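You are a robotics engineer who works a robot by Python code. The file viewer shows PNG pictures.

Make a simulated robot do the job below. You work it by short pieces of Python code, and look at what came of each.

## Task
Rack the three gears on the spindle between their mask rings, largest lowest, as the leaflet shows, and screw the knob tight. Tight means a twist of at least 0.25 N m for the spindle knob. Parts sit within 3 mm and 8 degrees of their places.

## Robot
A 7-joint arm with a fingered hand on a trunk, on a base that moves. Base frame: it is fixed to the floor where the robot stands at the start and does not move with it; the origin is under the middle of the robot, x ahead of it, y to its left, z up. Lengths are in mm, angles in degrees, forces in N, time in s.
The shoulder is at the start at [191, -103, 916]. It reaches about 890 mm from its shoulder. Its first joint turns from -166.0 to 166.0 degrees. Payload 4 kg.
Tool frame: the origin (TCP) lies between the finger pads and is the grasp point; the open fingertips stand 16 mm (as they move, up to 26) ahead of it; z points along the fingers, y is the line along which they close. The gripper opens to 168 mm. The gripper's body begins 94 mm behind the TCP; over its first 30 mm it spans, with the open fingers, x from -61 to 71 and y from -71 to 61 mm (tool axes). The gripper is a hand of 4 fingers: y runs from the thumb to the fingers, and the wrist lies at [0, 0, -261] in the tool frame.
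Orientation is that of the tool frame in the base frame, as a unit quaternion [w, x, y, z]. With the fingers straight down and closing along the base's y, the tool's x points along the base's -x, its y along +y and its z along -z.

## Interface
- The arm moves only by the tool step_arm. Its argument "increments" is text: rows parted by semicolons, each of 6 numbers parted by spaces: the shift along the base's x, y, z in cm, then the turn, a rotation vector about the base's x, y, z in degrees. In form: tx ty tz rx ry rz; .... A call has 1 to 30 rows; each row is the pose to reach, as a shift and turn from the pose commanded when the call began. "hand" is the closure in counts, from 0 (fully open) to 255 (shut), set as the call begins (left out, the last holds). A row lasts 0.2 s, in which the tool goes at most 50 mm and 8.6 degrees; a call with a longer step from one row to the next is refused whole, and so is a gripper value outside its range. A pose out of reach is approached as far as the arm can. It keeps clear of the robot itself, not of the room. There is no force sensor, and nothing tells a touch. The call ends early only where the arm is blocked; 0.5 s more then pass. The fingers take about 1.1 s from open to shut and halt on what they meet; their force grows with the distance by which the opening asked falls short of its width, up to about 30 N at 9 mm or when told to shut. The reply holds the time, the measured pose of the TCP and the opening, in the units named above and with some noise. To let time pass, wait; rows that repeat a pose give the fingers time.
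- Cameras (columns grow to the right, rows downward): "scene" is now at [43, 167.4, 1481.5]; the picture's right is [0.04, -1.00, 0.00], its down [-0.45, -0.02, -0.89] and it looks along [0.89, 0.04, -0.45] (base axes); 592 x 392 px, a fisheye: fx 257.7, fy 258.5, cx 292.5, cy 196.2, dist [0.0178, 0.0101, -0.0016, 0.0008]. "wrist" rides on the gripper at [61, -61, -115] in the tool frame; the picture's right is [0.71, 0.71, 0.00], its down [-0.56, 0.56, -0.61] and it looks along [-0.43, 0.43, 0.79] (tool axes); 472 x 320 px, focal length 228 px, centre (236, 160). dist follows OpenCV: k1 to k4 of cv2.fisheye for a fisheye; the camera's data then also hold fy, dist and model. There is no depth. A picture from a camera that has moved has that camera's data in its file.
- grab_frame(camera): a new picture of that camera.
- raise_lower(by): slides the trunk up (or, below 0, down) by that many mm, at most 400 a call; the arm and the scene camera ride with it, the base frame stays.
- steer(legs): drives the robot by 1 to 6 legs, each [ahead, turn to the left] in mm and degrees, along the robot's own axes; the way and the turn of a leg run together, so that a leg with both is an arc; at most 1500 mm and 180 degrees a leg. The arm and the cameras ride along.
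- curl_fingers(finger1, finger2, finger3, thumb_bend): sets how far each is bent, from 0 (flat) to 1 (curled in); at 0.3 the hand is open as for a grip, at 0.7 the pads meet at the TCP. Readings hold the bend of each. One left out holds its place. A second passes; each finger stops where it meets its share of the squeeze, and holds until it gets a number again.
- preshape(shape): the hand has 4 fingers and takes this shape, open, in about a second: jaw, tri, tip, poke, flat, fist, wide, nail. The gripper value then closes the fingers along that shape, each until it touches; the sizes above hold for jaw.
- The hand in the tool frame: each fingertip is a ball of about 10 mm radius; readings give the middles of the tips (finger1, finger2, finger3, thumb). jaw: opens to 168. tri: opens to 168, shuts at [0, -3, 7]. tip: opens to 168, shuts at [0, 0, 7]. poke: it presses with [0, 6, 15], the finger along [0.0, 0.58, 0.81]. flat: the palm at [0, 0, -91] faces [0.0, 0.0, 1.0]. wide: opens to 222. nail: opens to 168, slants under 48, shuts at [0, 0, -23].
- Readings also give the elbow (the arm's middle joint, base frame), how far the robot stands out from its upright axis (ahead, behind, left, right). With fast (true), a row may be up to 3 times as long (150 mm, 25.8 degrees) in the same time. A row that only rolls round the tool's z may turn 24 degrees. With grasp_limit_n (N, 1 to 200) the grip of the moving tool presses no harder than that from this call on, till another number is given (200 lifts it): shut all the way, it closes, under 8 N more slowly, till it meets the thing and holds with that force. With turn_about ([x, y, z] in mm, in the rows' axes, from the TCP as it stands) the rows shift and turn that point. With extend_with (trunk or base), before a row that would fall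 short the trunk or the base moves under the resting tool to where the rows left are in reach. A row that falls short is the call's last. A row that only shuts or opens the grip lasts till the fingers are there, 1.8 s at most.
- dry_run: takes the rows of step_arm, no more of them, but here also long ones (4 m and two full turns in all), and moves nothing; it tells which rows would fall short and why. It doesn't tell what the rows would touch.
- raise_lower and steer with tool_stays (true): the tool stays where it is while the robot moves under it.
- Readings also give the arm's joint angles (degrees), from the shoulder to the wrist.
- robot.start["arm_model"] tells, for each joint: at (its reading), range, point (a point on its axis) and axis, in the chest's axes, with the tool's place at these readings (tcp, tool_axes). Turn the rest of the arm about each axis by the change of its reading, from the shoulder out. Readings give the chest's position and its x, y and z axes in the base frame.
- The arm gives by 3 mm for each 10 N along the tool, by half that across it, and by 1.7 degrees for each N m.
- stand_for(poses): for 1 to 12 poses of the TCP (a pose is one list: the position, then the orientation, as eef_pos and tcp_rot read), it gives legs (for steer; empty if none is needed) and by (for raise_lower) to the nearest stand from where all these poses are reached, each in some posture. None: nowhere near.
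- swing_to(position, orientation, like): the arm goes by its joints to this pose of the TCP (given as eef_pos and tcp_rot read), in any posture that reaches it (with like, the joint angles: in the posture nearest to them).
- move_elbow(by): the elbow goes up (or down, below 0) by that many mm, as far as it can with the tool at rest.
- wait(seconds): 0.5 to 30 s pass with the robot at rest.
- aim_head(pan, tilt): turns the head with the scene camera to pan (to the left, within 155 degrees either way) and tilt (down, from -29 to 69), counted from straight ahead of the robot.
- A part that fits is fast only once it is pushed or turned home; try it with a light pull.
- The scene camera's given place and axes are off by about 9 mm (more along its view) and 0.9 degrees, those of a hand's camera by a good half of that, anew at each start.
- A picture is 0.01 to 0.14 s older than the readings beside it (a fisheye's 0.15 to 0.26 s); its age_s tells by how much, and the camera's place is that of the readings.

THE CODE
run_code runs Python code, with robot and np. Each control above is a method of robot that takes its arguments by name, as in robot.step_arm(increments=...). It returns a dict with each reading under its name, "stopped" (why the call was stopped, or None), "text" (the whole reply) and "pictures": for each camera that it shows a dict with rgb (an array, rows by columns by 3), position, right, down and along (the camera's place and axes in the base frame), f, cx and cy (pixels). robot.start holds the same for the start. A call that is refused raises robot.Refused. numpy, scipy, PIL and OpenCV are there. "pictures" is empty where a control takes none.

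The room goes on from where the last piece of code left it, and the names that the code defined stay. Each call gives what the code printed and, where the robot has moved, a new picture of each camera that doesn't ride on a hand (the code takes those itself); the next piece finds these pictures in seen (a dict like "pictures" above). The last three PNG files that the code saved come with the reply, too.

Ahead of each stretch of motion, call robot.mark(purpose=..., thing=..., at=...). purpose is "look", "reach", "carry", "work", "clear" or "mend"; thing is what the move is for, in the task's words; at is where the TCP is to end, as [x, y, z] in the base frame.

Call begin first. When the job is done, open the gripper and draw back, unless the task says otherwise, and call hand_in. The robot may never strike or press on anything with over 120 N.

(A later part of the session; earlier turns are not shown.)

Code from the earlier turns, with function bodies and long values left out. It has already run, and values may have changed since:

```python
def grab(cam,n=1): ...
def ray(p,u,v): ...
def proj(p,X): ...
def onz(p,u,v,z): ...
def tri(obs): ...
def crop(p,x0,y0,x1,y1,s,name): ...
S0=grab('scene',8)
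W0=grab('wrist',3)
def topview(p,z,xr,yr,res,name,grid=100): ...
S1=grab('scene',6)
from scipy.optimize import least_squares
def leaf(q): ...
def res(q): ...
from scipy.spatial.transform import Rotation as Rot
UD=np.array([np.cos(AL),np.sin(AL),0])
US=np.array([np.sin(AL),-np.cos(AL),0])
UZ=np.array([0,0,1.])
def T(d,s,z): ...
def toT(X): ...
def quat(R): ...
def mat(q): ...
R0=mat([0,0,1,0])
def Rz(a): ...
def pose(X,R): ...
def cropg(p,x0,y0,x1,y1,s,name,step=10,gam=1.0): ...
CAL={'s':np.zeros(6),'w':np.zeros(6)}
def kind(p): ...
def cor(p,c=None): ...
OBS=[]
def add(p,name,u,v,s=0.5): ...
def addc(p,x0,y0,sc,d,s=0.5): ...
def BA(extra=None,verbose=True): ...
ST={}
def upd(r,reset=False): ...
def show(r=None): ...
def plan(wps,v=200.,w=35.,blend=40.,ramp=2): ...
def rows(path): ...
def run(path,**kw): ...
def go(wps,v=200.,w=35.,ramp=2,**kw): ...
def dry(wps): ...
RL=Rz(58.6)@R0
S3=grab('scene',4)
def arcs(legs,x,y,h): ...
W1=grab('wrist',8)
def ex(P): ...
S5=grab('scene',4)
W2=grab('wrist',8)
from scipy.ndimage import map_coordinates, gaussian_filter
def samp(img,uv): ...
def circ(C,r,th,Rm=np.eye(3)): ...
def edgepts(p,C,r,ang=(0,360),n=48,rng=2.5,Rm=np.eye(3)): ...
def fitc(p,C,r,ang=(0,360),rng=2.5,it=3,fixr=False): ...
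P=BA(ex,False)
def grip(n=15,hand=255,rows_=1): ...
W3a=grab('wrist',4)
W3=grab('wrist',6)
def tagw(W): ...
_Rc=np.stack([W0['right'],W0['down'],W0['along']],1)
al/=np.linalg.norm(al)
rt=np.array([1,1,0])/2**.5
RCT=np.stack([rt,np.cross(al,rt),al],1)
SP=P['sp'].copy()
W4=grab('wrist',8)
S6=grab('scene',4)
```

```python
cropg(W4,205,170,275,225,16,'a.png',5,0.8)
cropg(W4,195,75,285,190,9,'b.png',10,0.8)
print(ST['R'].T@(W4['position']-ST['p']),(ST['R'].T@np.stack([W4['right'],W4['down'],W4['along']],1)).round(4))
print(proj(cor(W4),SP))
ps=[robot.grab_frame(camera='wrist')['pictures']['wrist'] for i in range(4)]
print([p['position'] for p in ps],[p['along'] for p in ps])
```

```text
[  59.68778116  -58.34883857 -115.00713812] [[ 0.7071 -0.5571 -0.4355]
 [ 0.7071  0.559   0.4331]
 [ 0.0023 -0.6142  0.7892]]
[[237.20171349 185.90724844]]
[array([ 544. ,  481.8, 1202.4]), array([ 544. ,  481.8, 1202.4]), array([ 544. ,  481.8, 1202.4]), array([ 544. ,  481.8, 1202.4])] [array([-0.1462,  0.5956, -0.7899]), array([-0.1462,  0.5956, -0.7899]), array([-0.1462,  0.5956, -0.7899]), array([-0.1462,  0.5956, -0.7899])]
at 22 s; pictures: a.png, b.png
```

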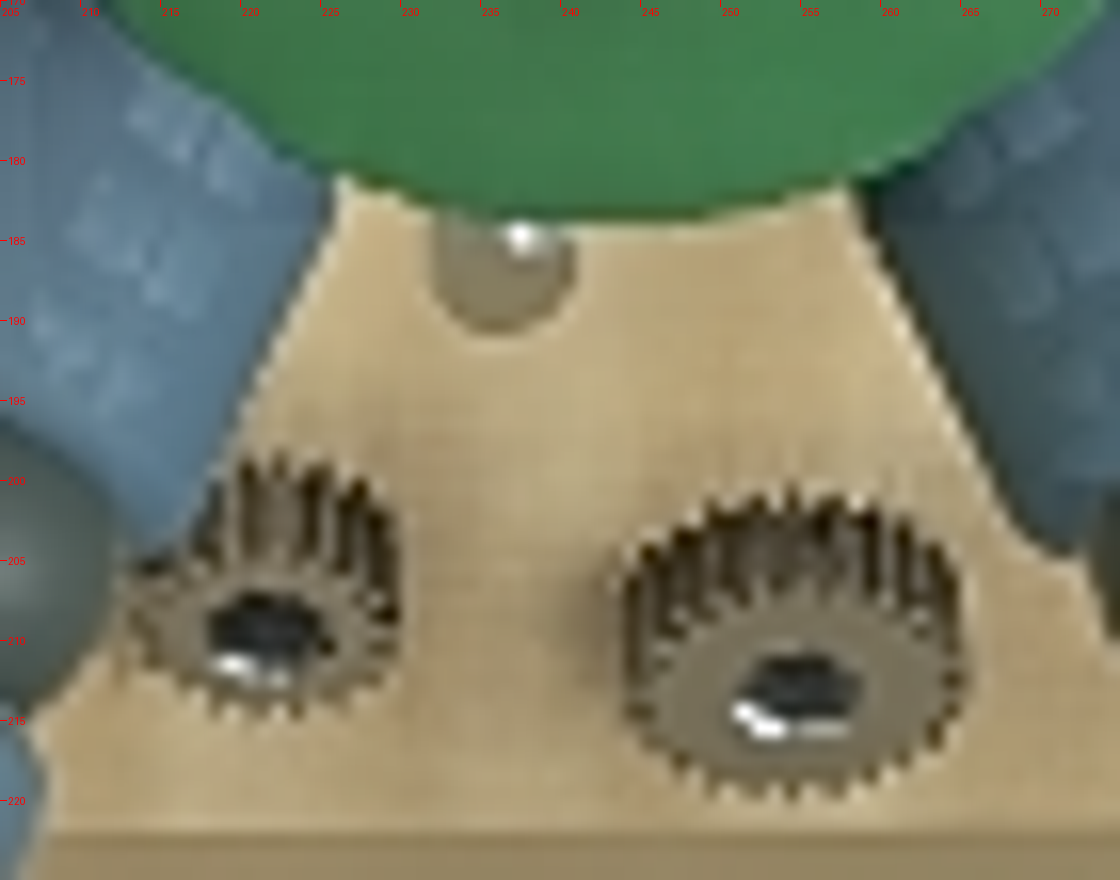

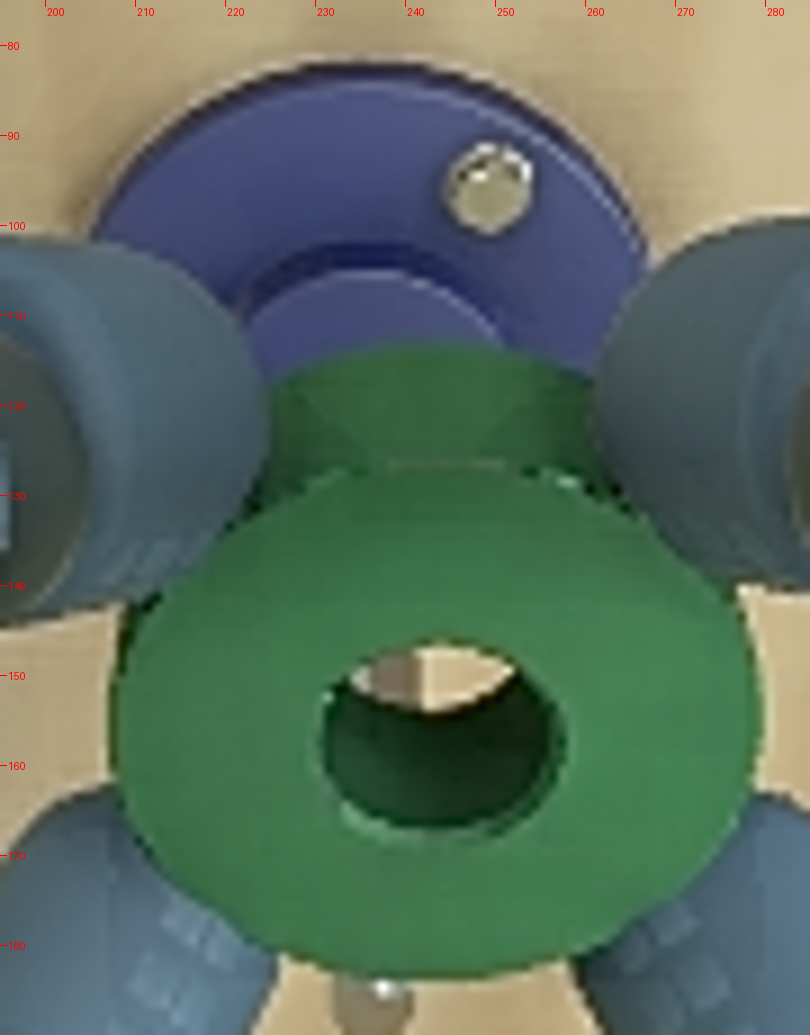

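```python
OBS[:]=[o for o in OBS if not (o[1]=='green' and kind(o[0])=='w')]
for W in (W1,W2,W3a):
    f=fitc(W,[486,491,897],23.8,rng=3); f2=fitc(W,[486,491,897],8.8,rng=2); uv=(f[3]+f2[3])/2; add(W,'green',uv[0],uv[1],0.25); print(f[3],f2[3])
addc(W4,205,170,16,{'sp':(503,275),'gs':(266,642),'gm':(797,694)},0.4)
addc(W4,195,75,9,{'b1':(488,196)})
addc(W3a,100,60,4,{'b1':(405,720),'b2':(430,863)},0.7)
P=BA(ex,False); print(CAL,P['green'],P['cornL'],P['sp'],P['gs'],P['gm'],P['yel'])
for n in ('sp','green','b1'): print(n,[np.round(proj(cor(p),P[n])[0]-[u,v],1).tolist() for p,m,u,v,_ in OBS if m==n])
rs=[fitc(W,P['green'],23.8)[1] for W in (W1,W2,W3a)]; print(rs)
def held(W,r,z0,ang=(0,360),c0=None,rng=3):
    c0=ST['p'][:2] if c0 is None else c0
    z=z0
    for i in range(4):
        C,rr,e,uv=fitc(W,[c0[0],c0[1],z],r,ang,rng=rng); h=cor(W)['position'][2]-z; z=cor(W)['position'][2]-h*r/rr; c0=onz(cor(W),uv[0],uv[1],z)
    return c0,e,uv
C,e,uv=held(W4,np.mean(rs),1086); print('ring top',C,e,uv,'rel tcp',C-ST['p'],'rel cmd',C-ST['cp'])
print('bore',fitc(W4,C,8.8))
for h in (16,17,18): print(h,proj(cor(W4),C+23.8*US-[0,0,h]))
# hub & flange
for z in (898,900,902,904):
    print(z,[ (lambda f:(f[0][:2].round(1).tolist(),round(f[1],1)))(fitc(W,[P['sp'][0],P['sp'][1],z],24,a)) for W,a in ((W1,(170,380)),(W4,(250,320)))])
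```

```text
[240.77705548  70.10814862] [240.94259107  69.85323505]
[238.5917188 113.2783157] [239.04587801 112.92333161]
[242.32398793 155.48867141] [242.38663744 154.86417396]
{'s': array([ 9.34646376,  1.47312159, 10.37124909,  0.2244132 ,  0.70097773,
        0.10525555]), 'w': array([-3.60721378, -1.77694012, -8.51788888,  0.2915363 , -0.31877333,
        0.28907679])} [487.24122503 490.79422961 895.14369325] [324.38054609 862.28013222 880.22455322] [ 511.39237803  633.35696901 1042.18320019] [493.12011083 841.18943251 896.73875918] [423.77991718 838.0028305  897.01247339] [459.73553489 742.76784341 898.19857272]
sp [[-0.0, 0.7], [0.3, -0.2], [-0.2, -0.3], [0.2, -0.0], [-0.4, 0.3], [-0.6, -0.3], [0.2, -0.3]]
green [[0.1, 0.8], [0.1, 0.1], [-0.0, 0.2], [0.4, 0.4], [-0.1, 0.1], [-0.3, -0.4], [0.2, 0.3]]
b1 [[-0.2, -0.3], [-0.1, 0.0], [0.1, 0.1], [-0.8, -0.2], [0.8, 0.1], [0.2, -0.1]]
[np.float64(24.057294232718053), np.float64(24.34381088599321), np.float64(24.332322246225228)]
ring top [ 523.24455207  564.63939797 1086.06714157] 0.213604736549458 [243.25273459 157.9651907 ] rel tcp [-1.55544793  1.73939797 -1.23285843] rel cmd [-3.79908751  0.49654022 -1.30620279]
bore (array([ 522.70009852,  564.32083697, 1086.06714157]), np.float64(8.889960413552565), np.float64(0.3073954609863838), array([244.15944896, 157.74374153]))
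16 [[243.10633265 114.67360267]]
17 [[243.06870328 113.99423257]]
18 [[243.03146514 113.321926  ]]
898 [([511.8, 637.0], np.float64(26.4)), ([511.8, 634.7], np.float64(25.0))]
900 [([511.8, 635.5], np.float64(26.2)), ([512.1, 633.6], np.float64(24.9))]
902 [([511.8, 634.0], np.float64(26.0)), ([512.3, 632.6], np.float64(24.6))]
904 [([511.8, 632.5], np.float64(25.9)), ([512.6, 631.5], np.float64(24.4))]
at 22 s; pictures: none, as the robot has not moved
```

```python
def campose(W):
    q=cor(W); return q['position'],np.stack([q['right'],q['down'],q['along']],1)
def tocam(W,X): p,R=campose(W); return R.T@(np.array(X)-p)
def fromcam(W,x): p,R=campose(W); return p+R@x
def closest_on_axis(W,u,v,xy):
    q=cor(W); d=ray(q,u,v); t=((np.array(xy)-q['position'][:2])@d[:2])/(d[:2]@d[:2]); return q['position']+t*d
SP=P['sp'].copy()
print('shoulder',closest_on_axis(W1,170+245/9,110+912/9,SP[:2]), 'hub', closest_on_axis(W1,170+325/9,110+403/9,SP[:2]))
Cc=tocam(W4,C+[-0.25,-0.15,0]); off=fromcam(W4,Cc)-ST['p']
tgt=SP-off+[0,0,18+6]
go([(tgt+[0,0,8],RL),(tgt,RL)],v=100)
W5=grab('wrist',4); e=SP-fromcam(W5,Cc); print('err',e)
if np.hypot(*e[:2])<3:
    go([(ST['cp']+[e[0],e[1],-5],RL),(ST['cp']+[e[0],e[1],e[2]+4],RL)],v=40)
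W6=grab('wrist',8); print('err',SP-fromcam(W6,Cc))
cropg(W5,180,60,310,200,7,'a.png',10,0.7)
cropg(W6,180,60,310,200,7,'b.png',10,0.7)
```

```text
shoulder [ 511.23281188  633.35522139 1020.69120166] hub [512.22965632 633.36248937 902.15136421]
t 23.2 pos [513.1, 630.9, 1067.6] T [ 134.8  298.2 1067.6] cmd-err [-0.1 -0.9  0.2] [-0.1  0.2  0.1] w 44.8 J [-7.6, -50.9, 12.2, 89.7, -0.6, 78.2, -64.9] elbT [  37.  566. 1352.] trunk [-587.0, 3.0] stopped None
err [  1.65336983   1.53273339 -24.98406476]
t 24.7 pos [515.4, 634.3, 1046.3] T [ 137.8  295.4 1046.3] cmd-err [ 0.5  1.  -0.1] [-0.1  0.2  0.1] w 44.4 J [-6.8, -51.5, 13.4, 92.2, -0.4, 74.5, -65.2] elbT [  40.  567. 1349.] trunk [-587.0, 3.0] stopped None
err [-1.7934782   0.93398327 -3.84570682]
at 25 s; pictures: scene, a.png, b.png
```

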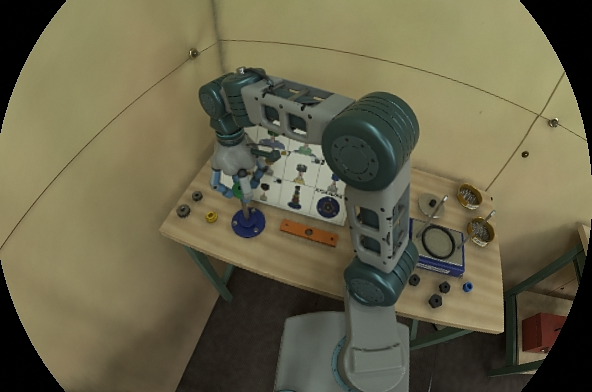

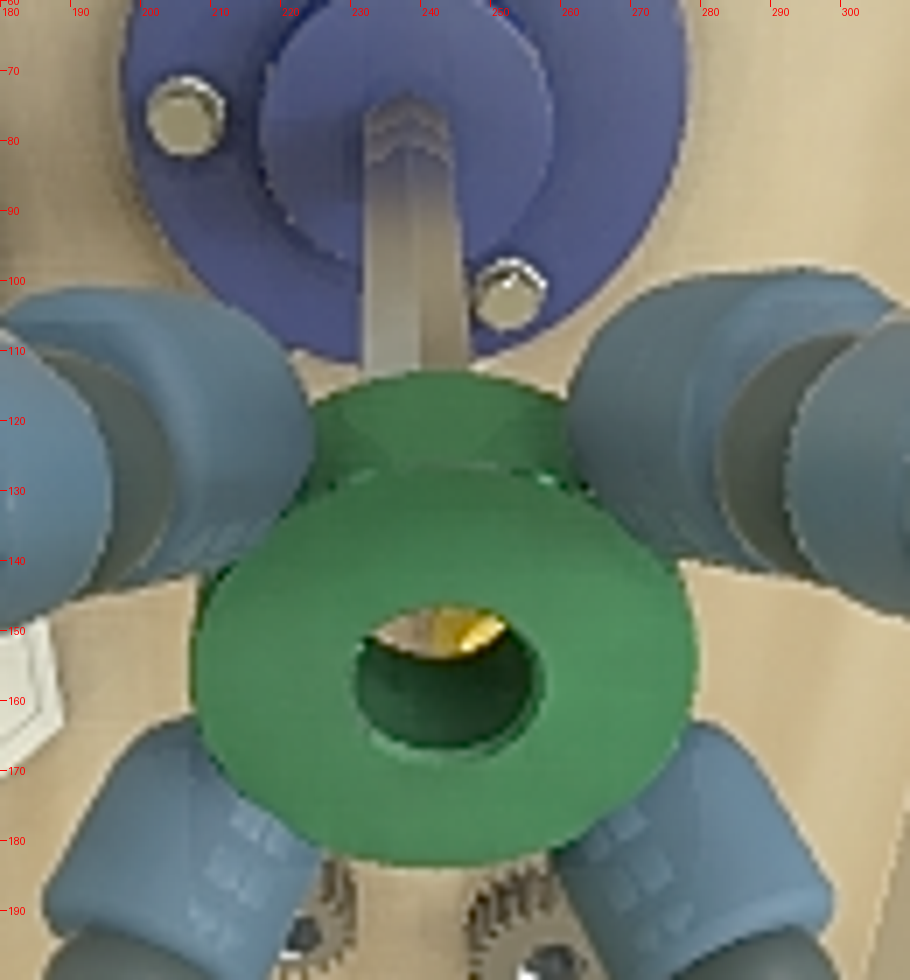

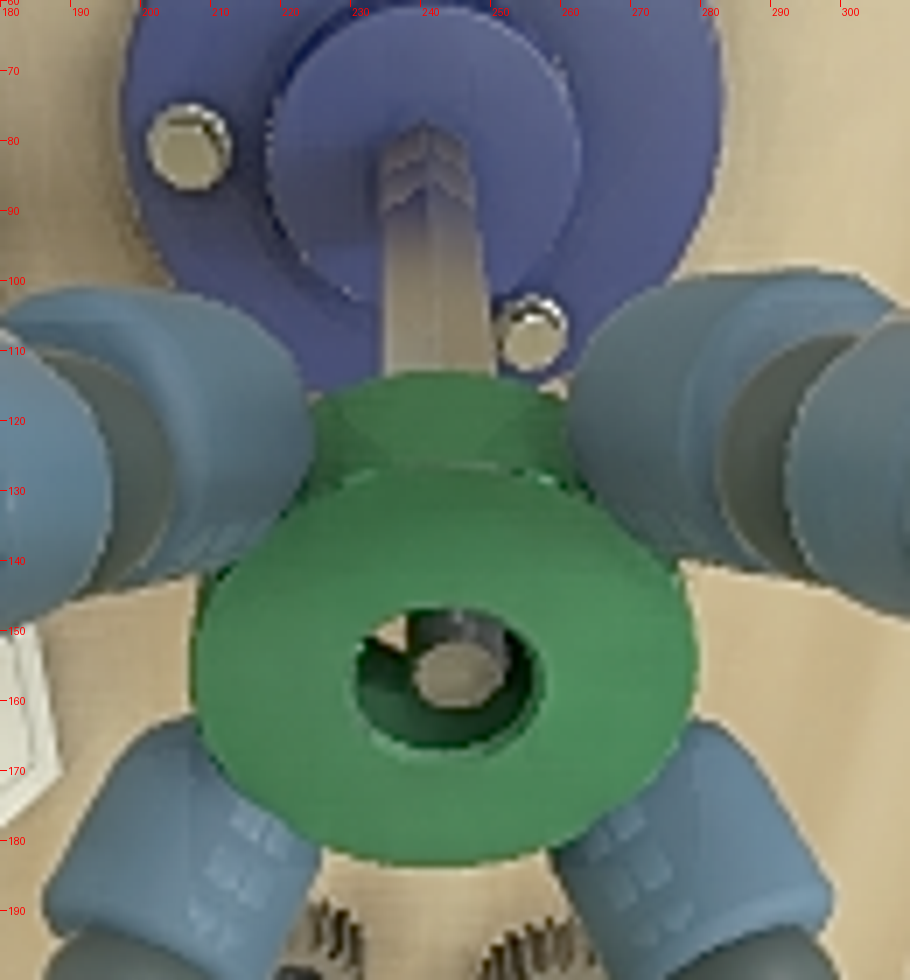

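```python
W6pose=(ST['cp'].copy(),ST['p'].copy())
c=ST['cp']-1.1*UD-1.6*US
go([(c+[0,0,-2],RL),(c+[0,0,-15],RL)],v=25)
W7=grab('wrist',8); print('err',SP-fromcam(W7,Cc))
cropg(W7,180,60,310,200,7,'b.png',10,0.7)
print(fitc(W7,fromcam(W7,Cc),24.2),fitc(W7,fromcam(W7,Cc),8.9))
```

```text
t 26.5 pos [514.3, 634.9, 1032.4] T [ 136.9  294.5 1032.4] cmd-err [0.9 0.3 1. ] [-0.   0.3  0.2] w 43.7 J [-6.5, -51.9, 14.4, 93.9, -0.6, 71.8, -64.9] elbT [  38.  561. 1347.] trunk [-587.0, 3.0] stopped None
err [-0.36897573 -1.51304918 11.36918214]
(array([ 512.06067378,  634.91921165, 1030.81401805]), np.float64(24.2866332283258), np.float64(0.19744314203811975), array([243.2187139 , 157.83505355])) (array([ 511.65202543,  635.79573689, 1030.81401805]), np.float64(9.707353099579993), np.float64(0.30475282121189995), array([243.48393138, 158.96028316]))
at 26 s; pictures: scene, b.png
```

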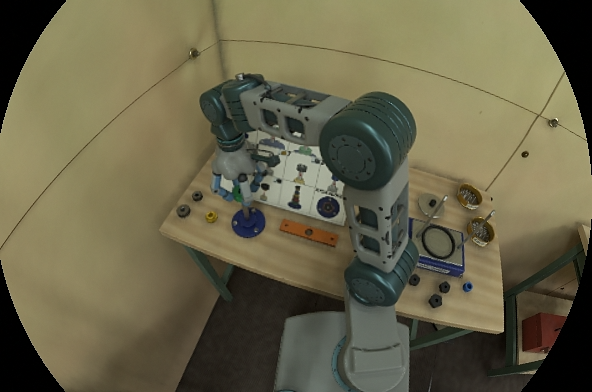

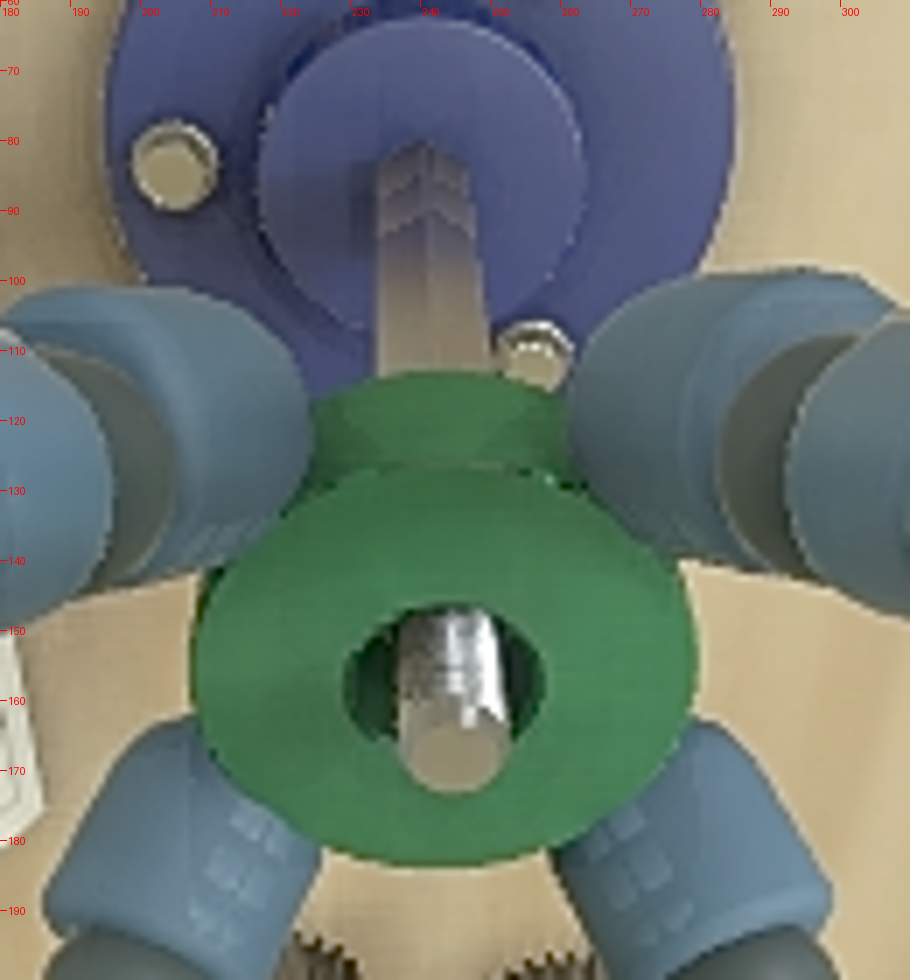

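```python
SPC=ST['cp'].copy()   # commanded xy that centres a held ring
go([([SPC[0],SPC[1],957],RL)],v=70)
W8=grab('wrist',6)
cropg(W8,160,60,330,280,5,'a.png',10,0.7)
print(fitc(W8,fromcam(W8,Cc),24.2))
```

```text
t 28.6 pos [512.9, 634.1, 957.5] T [135.3 295.  957.5] cmd-err [-0.5 -0.5  0.5] [-0.1  0.2  0.1] w 43.8 J [-5.1, -53.9, 20.1, 101.3, -0.2, 58.7, -64.6] elbT [  48.  541. 1338.] trunk [-587.0, 3.0] stopped None
(array([511.26250545, 634.58952482, 958.23113723]), np.float64(24.18983712373589), np.float64(0.37768399714861367), array([243.38994337, 157.7692094 ]))
at 29 s; pictures: scene, a.png
```

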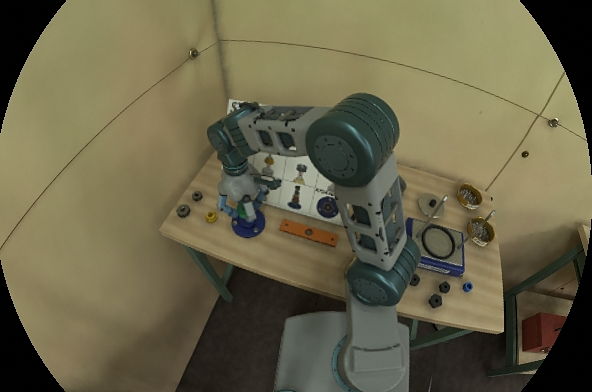

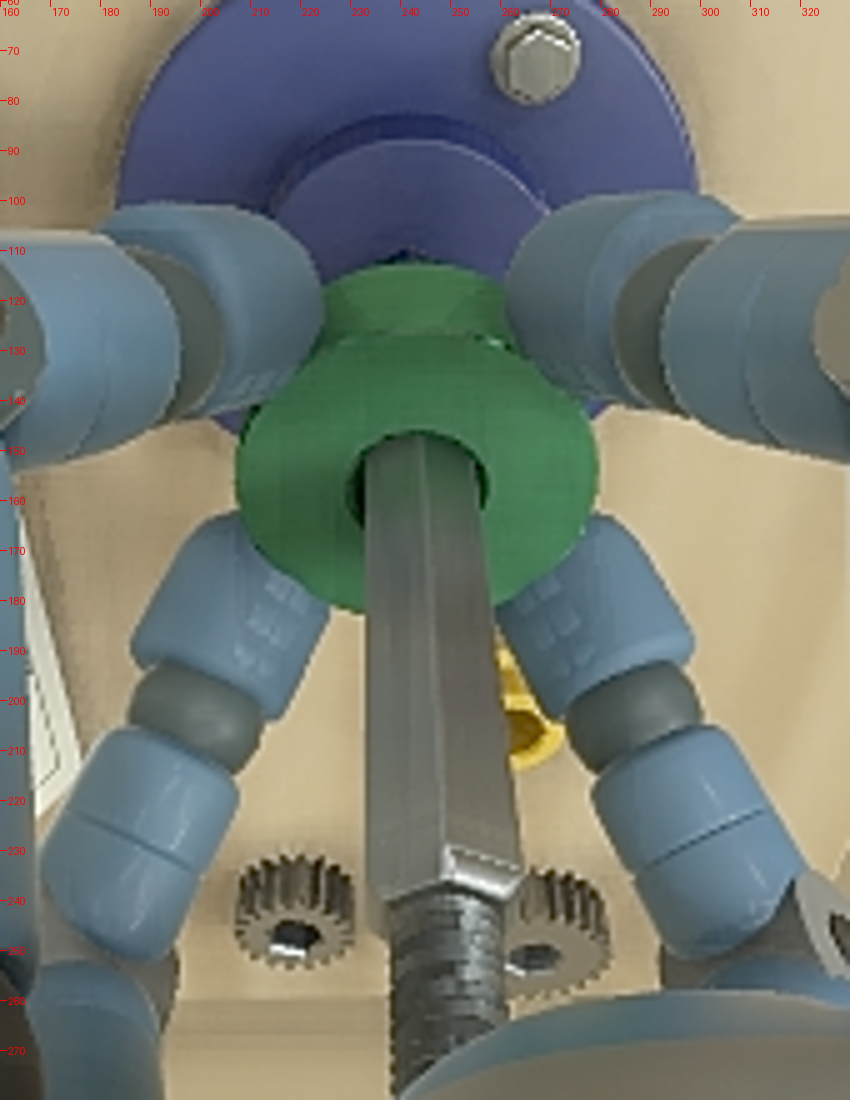

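```python
print('post',tri([(cor(S0),293.1,205.6),(cor(S1),951/2,248/2),(cor(S6),436.5,199)]))
robot.mark(purpose="clear",thing="green mask ring",at=[513,634,1085])
r=upd(robot.step_arm(increments='0 0 0 0 0 0',hand=160)); show()
def tilt(R,a_s=0,a_d=0):
    # lean the wrist toward +s by a_s and toward +d by a_d degrees
    up=UZ+np.tan(np.radians(a_s))*US+np.tan(np.radians(a_d))*UD; up/=np.linalg.norm(up); ax=np.cross(UZ,up); n=np.linalg.norm(ax)
    return R if n<1e-9 else Rot.from_rotvec(ax/n*np.arcsin(n)).as_matrix()@R
W9=grab('wrist',6)
cropg(W9,160,60,330,280,5,'a.png',10,0.7)
wps=[([SPC[0],SPC[1],1090],RL),(T(230,680,1120),tilt(RL,12)),(T(465,685,1070),tilt(RL,20))]
dry(wps)
```

```text
post (array([ 691.43874016,  182.36823075, 1121.57339683]), [array([-2.6,  2.4]), array([-2. , -0.6]), array([ 6.2, -0.7])])
t 29.6 pos [513.0, 634.3, 957.6] T [135.5 294.8 957.6] cmd-err [-0.4 -0.3  0.6] [-0.1  0.2  0.1] w 63.6 J [-5.1, -53.9, 20.1, 101.3, -0.2, 58.7, -64.6] elbT [  48.  541. 1338.] trunk [-587.0, 3.0] stopped None
would fall short: row 3 (row 3: joint 5 at its end (1 is at the shoulder); short by 89.0 mm and 3.0 degrees; another posture of the arm reaches the last pose; with extend_with the robot looks for a place from which the rows are in reach)
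fingertips at the last pose, as now bent (base frame): [[904.0, 302.0, 1054.0], [891.0, 354.0, 1073.0], [946.0, 367.0, 1074.0], [960.0, 315.0, 1055.0]]
at 30 s; pictures: scene, a.png
```

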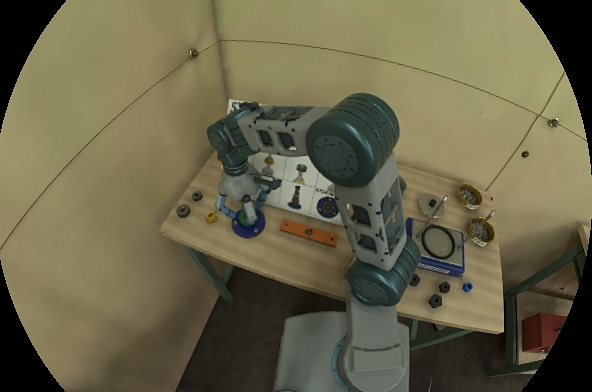

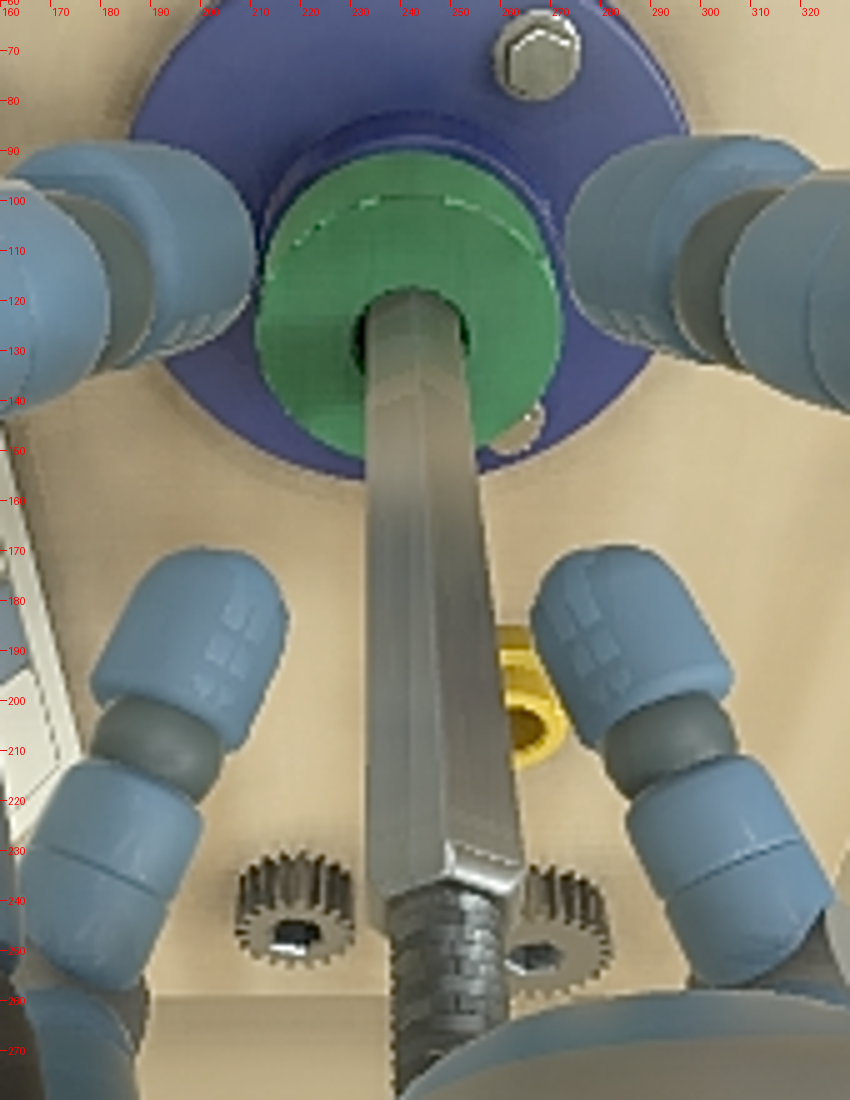

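```python
AM=robot.start['arm_model']; Q0=np.array(AM['at']); JP=np.array(AM['point']); JA=np.array(AM['axis']); JA/=np.linalg.norm(JA,axis=1)[:,None]; JR=np.array(AM['range'])
TA=np.array(AM['tool_axes']).T; TP=np.array(AM['tcp'])
def rodr(a,t):
    K=np.array([[0,-a[2],a[1]],[a[2],0,-a[0]],[-a[1],a[0],0]]); return np.eye(3)+np.sin(t)*K+(1-np.cos(t))*K@K
def chest(r=None):
    r=r or ST['r']; return np.array(r['chest position']),np.array(r['chest axes']).T
def fk(q,ch=None):
    cp,cR=ch or chest(); R=cR.copy(); t=cp.copy(); pts=[];axs=[]
    for i in range(7):
        pts.append(R@JP[i]+t); axs.append(R@JA[i])
        Ri=rodr(JA[i],np.radians(q[i]-Q0[i])); t=t+R@(JP[i]-Ri@JP[i]); R=R@Ri
    return R@TP+t,R@TA,np.array(pts),np.array(axs)
p,R,pts,axs=fk(ST['r']['joint angles']); print(p,ST['p'],np.degrees(Rot.from_matrix(R@ST['R'].T).as_rotvec()),pts.round(),ST['r']['elbow'])
def ik(p,R,q0,ch=None,wq=1e-2,fix=None):
    def f(q):
        a,B,_,_=fk(q,ch); r=[a-p,5*np.degrees(Rot.from_matrix(B@R.T).as_rotvec()),wq*(q-q0)]
        if fix is not None: r.append([q[0]-fix])
        return np.concatenate(r)
    s=least_squares(f,np.clip(q0,JR[:,0]+.01,JR[:,1]-.01),bounds=(JR[:,0],JR[:,1])); return s.x,np.linalg.norm(s.fun[:6])
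print('post top',tri([(cor(S0),293.1,205.6),(cor(S1),951/2,248/2)]),'post foot',toT(onz(cor(S0),220+585/8,190+527/8,925)),toT(onz(cor(S0),220+910/8,190+490/8,925)))
print(toT(closest_on_axis(S0,293.1,205.6,onz(cor(S0),220+585/8,190+527/8,925)[:2])))
print('red',toT(onz(cor(S0),225,228.5,890)),'foot corner',toT(onz(cor(S0),220+72/8,190+412/8,881)),'back edge',toT(onz(cor(S0),220+300/8,190+215/8,880)),toT(onz(cor(S0),220+1050/8,190+160/8,880)))
S7=grab('scene',4)
cropg(S6,180,30,520,310,4,'a.png',20,0.8)
topview(cor(S3),880,(300,1200),(-300,1100),1.1,'b.png')
```

```text
[514.13409219 634.50312547 957.47170869] [513.  634.3 957.6] [ 0.01937262 -0.09007695 -0.07756968] [[ 329.  167.  943.]
 [ 473.  250. 1023.]
 [ 473.  250. 1103.]
 [ 486.  373. 1337.]
 [ 508.  571. 1257.]
 [ 515.  635. 1218.]
 [ 514.  635. 1148.]] [486.1, 374.4, 1338.3]
post top (array([ 737.71475789,  175.3785944 , 1103.16239658]), [array([0.3, 0.3]), array([-0.1, -0.5])]) post foot [226.96619841 789.7738523  925.        ] [220.92833998 930.67444445 925.        ]
[ 227.18306303  788.76302256 1114.75974085]
red [491.85556525 555.73641238 890.        ] foot corner [409.11028955 571.83068476 881.        ] back edge [578.31264286 700.21413207 880.        ] [ 551.39604704 1143.01640377  880.        ]
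at 30 s; pictures: a.png, b.png
```

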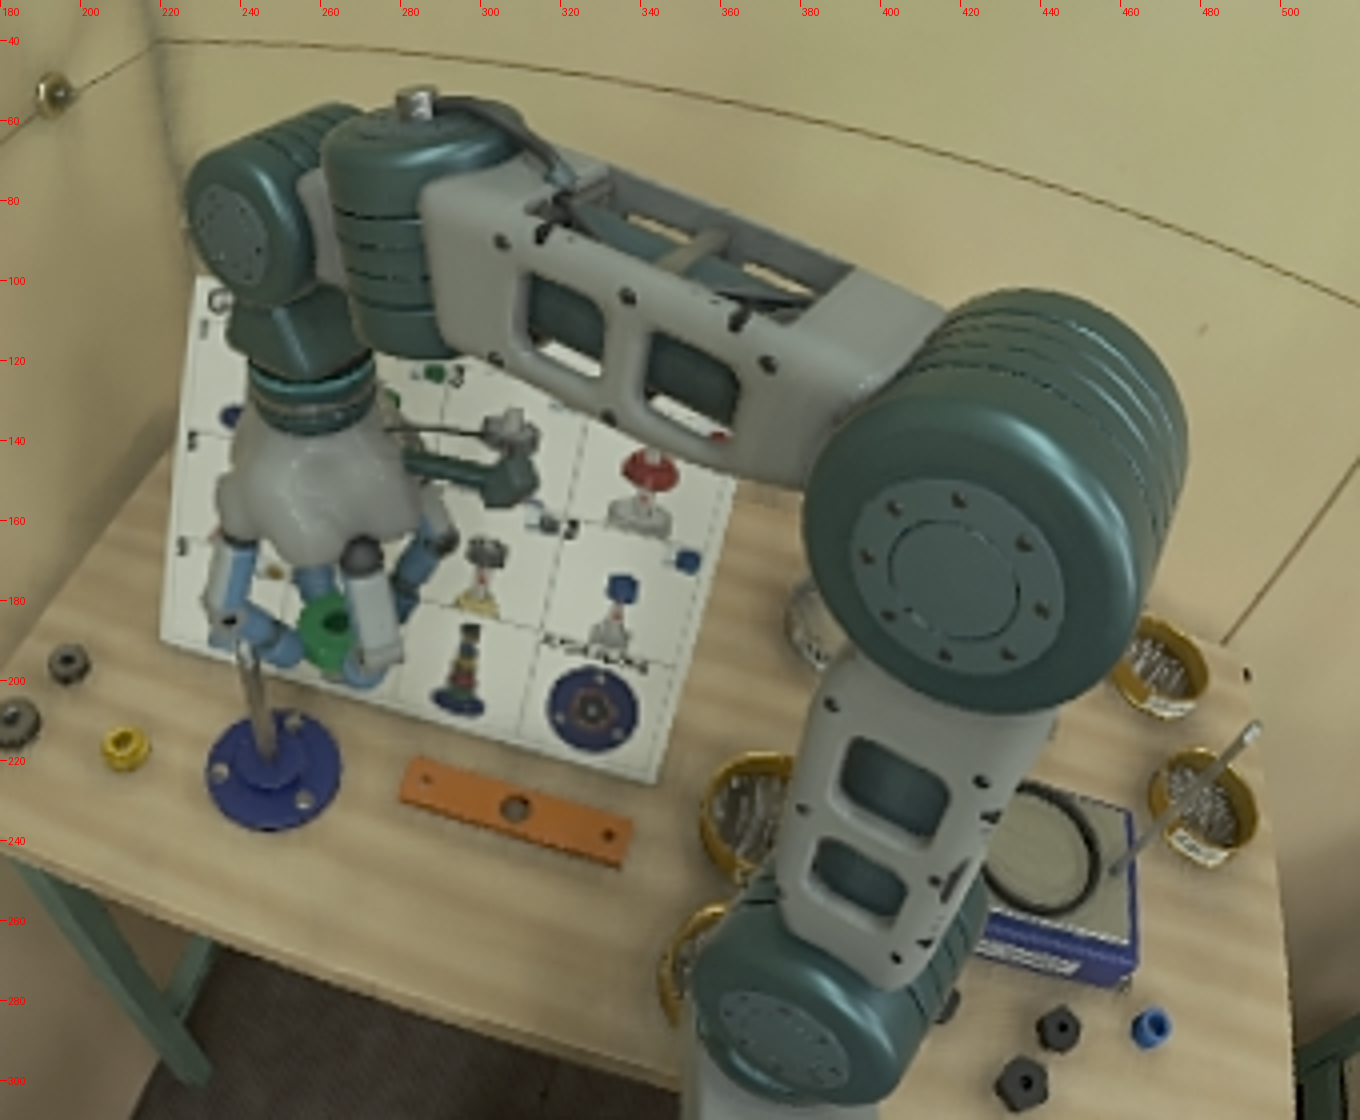

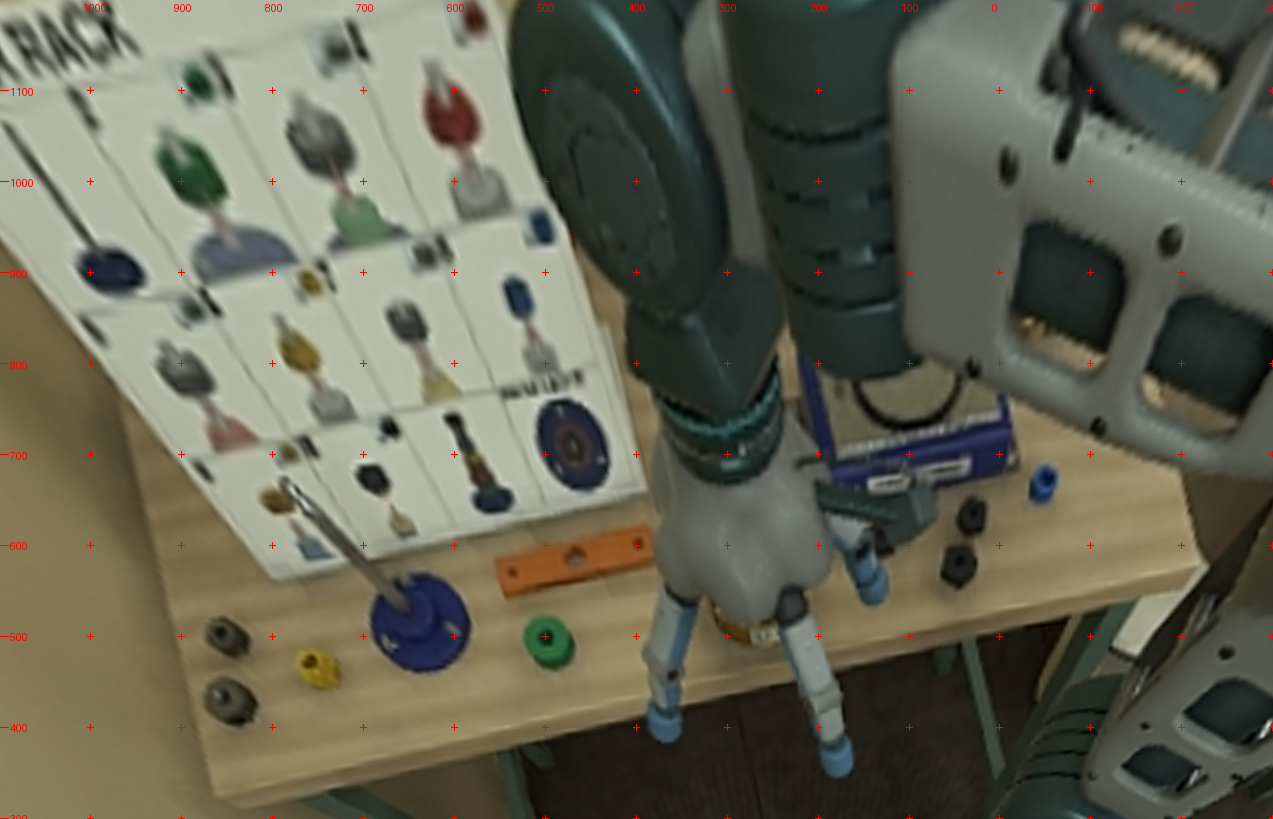

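```python
ENV=dict(wall_s=24.,wall_d=560.,leaf=[(217,881),(392,1134)],leaf_s=(135,570),posts=[(230,789,1118),(224,930,1118)],table=880.)
def seg(a,b,r,n,name): return [(a+(b-a)*t,r,name) for t in np.linspace(0,1,n)]
def handsph(p,R,tip=35.):
    S=[]; f=lambda v:p+R@np.array(v,float)
    S+=seg(f([0,0,-261]),f([0,0,-150]),34,5,'wrist')
    for e in ([1,0],[-1,0],[0,1],[0,-1]):
        e=np.array(e+[0.]); S.append((f(e*30+[0,0,-118]),32,'palm'))
        kn=min(58+tip*0.42,92)
        S+=seg(f(e*45+[0,0,-92]),f(e*kn+[0,0,-36]),13,4,'finger'); S+=seg(f(e*kn+[0,0,-36]),f(e*tip+[0,0,7]),10.5,4,'tip')
    S+=seg(f([25,-25,-140]),f([64,-64,-124]),10,3,'cam'); S.append((f([65,-65,-123]),20,'cam'))
    return S
def armsph(q,ch=None,tip=35.):
    p,R,pts,axs=fk(q,ch); S=handsph(p,R,tip)
    S+=seg(pts[2],pts[3],48,6,'upper'); S+=seg(pts[3]-axs[3]*25,pts[3]+axs[3]*25,56,2,'elbow'); S+=seg(pts[3],pts[4],46,8,'fore')
    S+=seg(pts[4]-axs[4]*28,pts[4]+axs[4]*28,40,3,'j5'); S+=seg(pts[5]-axs[5]*25,pts[5]+axs[5]*25,38,3,'j6')
    return S
def clear(S):
    X=np.array([toT(s[0]) for s in S]); r=np.array([s[1] for s in S]); out={}
    def put(n,d): i=np.argmin(d-r); out[n]=(round(float((d-r)[i])),S[i][2])
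    put('lwall',X[:,1]-ENV['wall_s']); put('bwall',ENV['wall_d']-X[:,0]); put('table',X[:,2]-ENV['table'])
    a,b=map(np.array,ENV['leaf']); Y=X[:,[0,2]]; t=np.clip((Y-a)@(b-a)/((b-a)@(b-a)),0,1); dd=np.linalg.norm(Y-(a+t[:,None]*(b-a)),axis=1)
    ds=np.maximum(0,np.maximum(ENV['leaf_s'][0]-X[:,1],X[:,1]-ENV['leaf_s'][1])); put('leaf',np.hypot(dd,ds)-2)
    put('post',np.min([np.hypot(np.hypot(X[:,0]-d,X[:,1]-s),np.maximum(0,X[:,2]-z))-5 for d,s,z in ENV['posts']],0))
    sp=toT(SP); put('spindle',np.hypot(np.hypot(X[:,0]-sp[0],X[:,1]-sp[1]),np.maximum(0,X[:,2]-sp[2]))-8)
    return out
def check(path,tip=45.,q=None,ch=None,verbose=False):
    q=np.array(ST['r']['joint angles'] if q is None else q,float); worst={}; em=0
    for i,(p,R) in enumerate(path):
        q,e=ik(p,R,q,ch); em=max(em,e); c=clear(armsph(q,ch,tip))
        if verbose: print(i,toT(p).round(),q.round(),round(e,1),c)
        for k,v in c.items():
            if k not in worst or v[0]<worst[k][0]: worst[k]=v+(i,)
    print('ikerr',round(em,1),'q',q.round(),worst); return q
wps=[([SPC[0],SPC[1],1095],RL),(T(215,665,1110),RL),(T(462,672,1050),RL)]
path=plan(wps,v=[170,230,200]); check(path,50); print(len(path))
print(robot.dry_run(increments=rows(path[:30]))['text'])
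```

```text
ikerr 0.0 q [  27.  -26.   33.   62.   -0.   84. -125.] {'lwall': (202, 'finger', 0), 'bwall': (29, 'finger', 20), 'table': (68, 'tip', 0), 'leaf': (30, 'finger', 15), 'post': (52, 'finger', 14), 'spindle': (10, 'palm', 0)}
21
every row is in reach
fingertips at the last pose, as now bent (base frame): [[899.0, 310.0, 1043.0], [886.0, 365.0, 1043.0], [941.0, 378.0, 1044.0], [955.0, 323.0, 1044.0]]
at 30 s; pictures: scene
```

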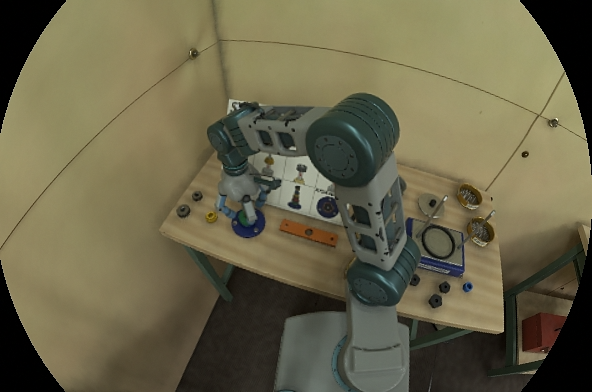

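```python
robot.mark(purpose="reach",thing="large gear",at=T(452,672,1045).round().tolist())
wps=[([SPC[0],SPC[1],1100],RL),(T(215,668,1110),RL),(T(452,675,1045),RL)]
go(wps,v=[170,230,200],hand=110)
W10=grab('wrist',8); S8=grab('scene',4)
cropg(W10,0,0,472,320,3,'a.png',20)
cropg(W10,150,100,330,300,6,'b.png',10,0.8)
```

```text
t 34.2 pos [911.7, 337.3, 1043.2] T [ 453.2  677.2 1043.2] cmd-err [ 1.7 -1.9 -1.8] [-0.2  0.4  0.1] w 94.4 J [28.5, -27.2, 31.4, 66.5, 0.1, 82.4, -125.3] elbT [ 173.  727. 1308.] trunk [-587.0, 3.0] stopped None
at 34 s; pictures: scene, a.png, b.png
```

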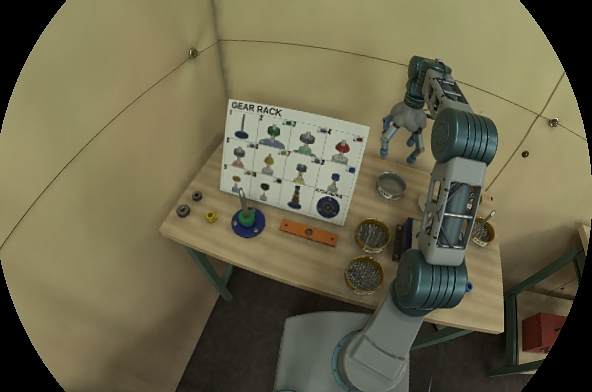

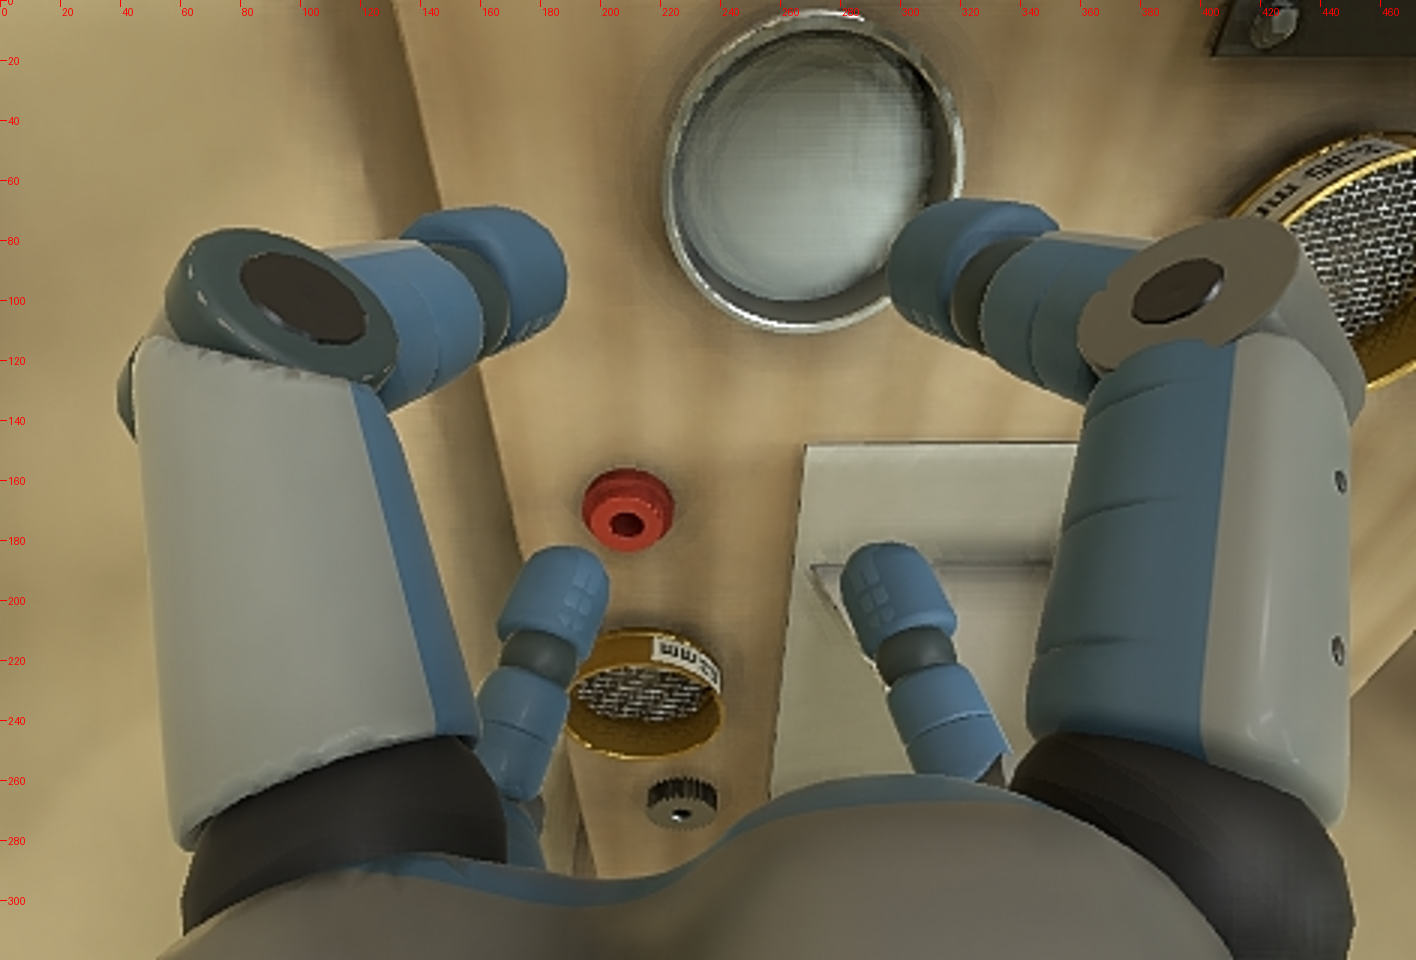

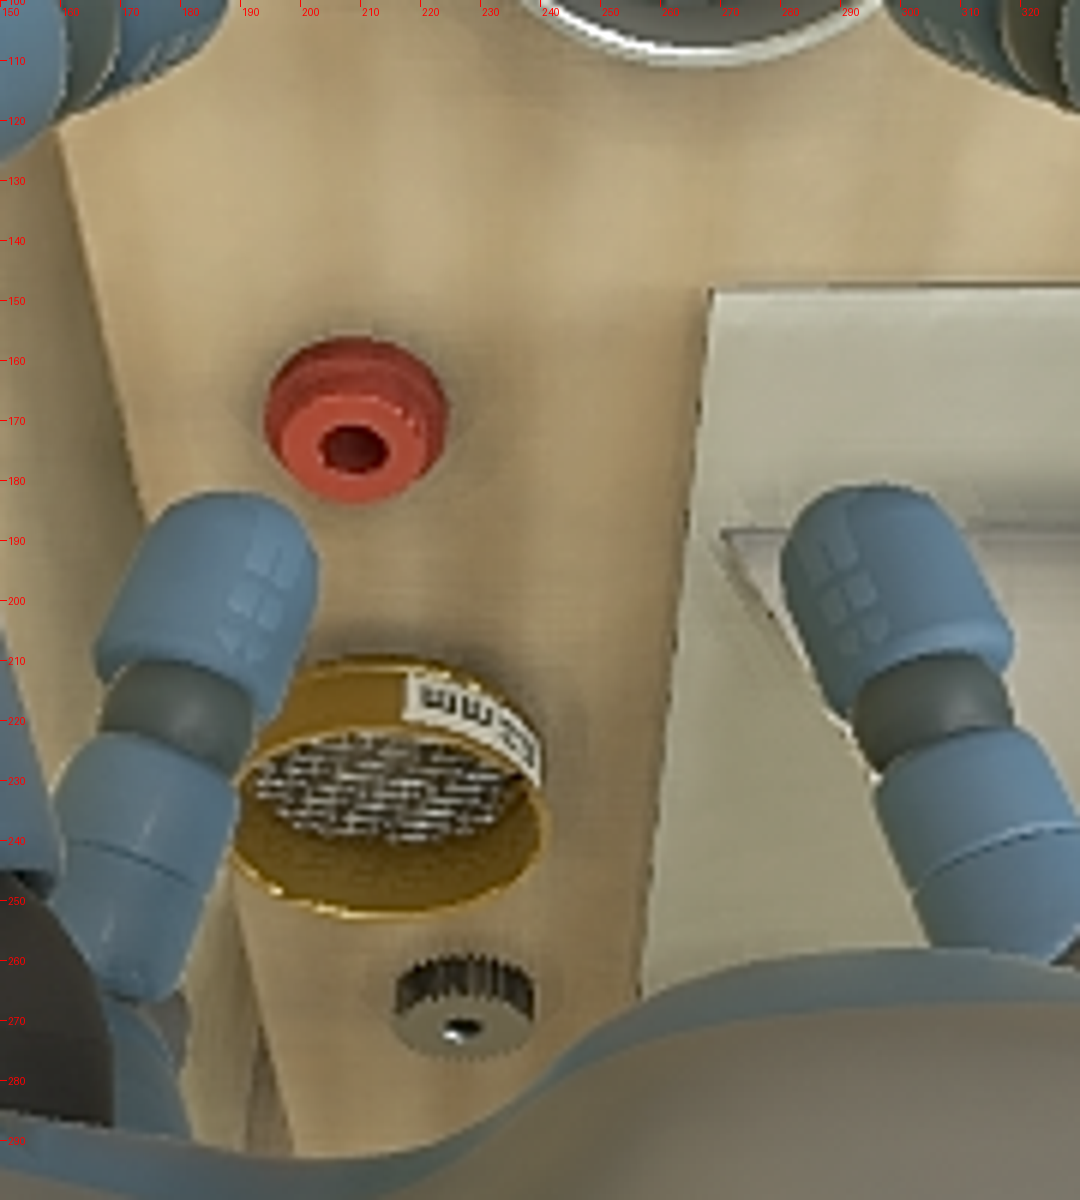

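```python
q=cor(W10)
def tz(W,u,v,z): return toT(onz(cor(W),u,v,z)).round(1)
print('cam',toT(q['position']))
for nm,(u,v,z) in {'red':(354,448,898),'gear':(463,1029,897),'sieve':(385,815,912),'foot':(712,290,883),'foot2':(637,995,883),'gusset':(722,530,883),'edge1':(58,130,880),'edge2':(296,1155,880),'wall':(243,1150,880),'occl':(380,1158,890)}.items(): print(nm,tz(W10,150+u/6,100+v/6,z))
print('pan',tz(W10,815/3,170/3,905),'edge',tz(W10,397/3,0,880),'wall',tz(W10,352/3,0,880))
topview(q,880,(650,1150),(200,1100),0.7,'a.png')
cropg(S8,150,60,440,300,5,'b.png',20,0.8)
```

```text
cam [ 456.85470556  767.41760926 1165.32771455]
red [499.3 533.9 898. ]
gear [480.  228.6 897. ]
sieve [499.2 393.9 912. ]
foot [408.1 572.5 883. ]
foot2 [410.1 227.4 883. ]
gusset [398.4 488.8 883. ]
edge1 [563.3 616.7 880. ]
edge2 [563.9  75.1 880. ]
wall [588.3  80.8 880. ]
occl [522.   95.8 890. ]
pan [418.4 706.4 905. ] edge [562.2 755.7 880. ] wall [577.6 755.8 880. ]
at 34 s; pictures: a.png, b.png
```

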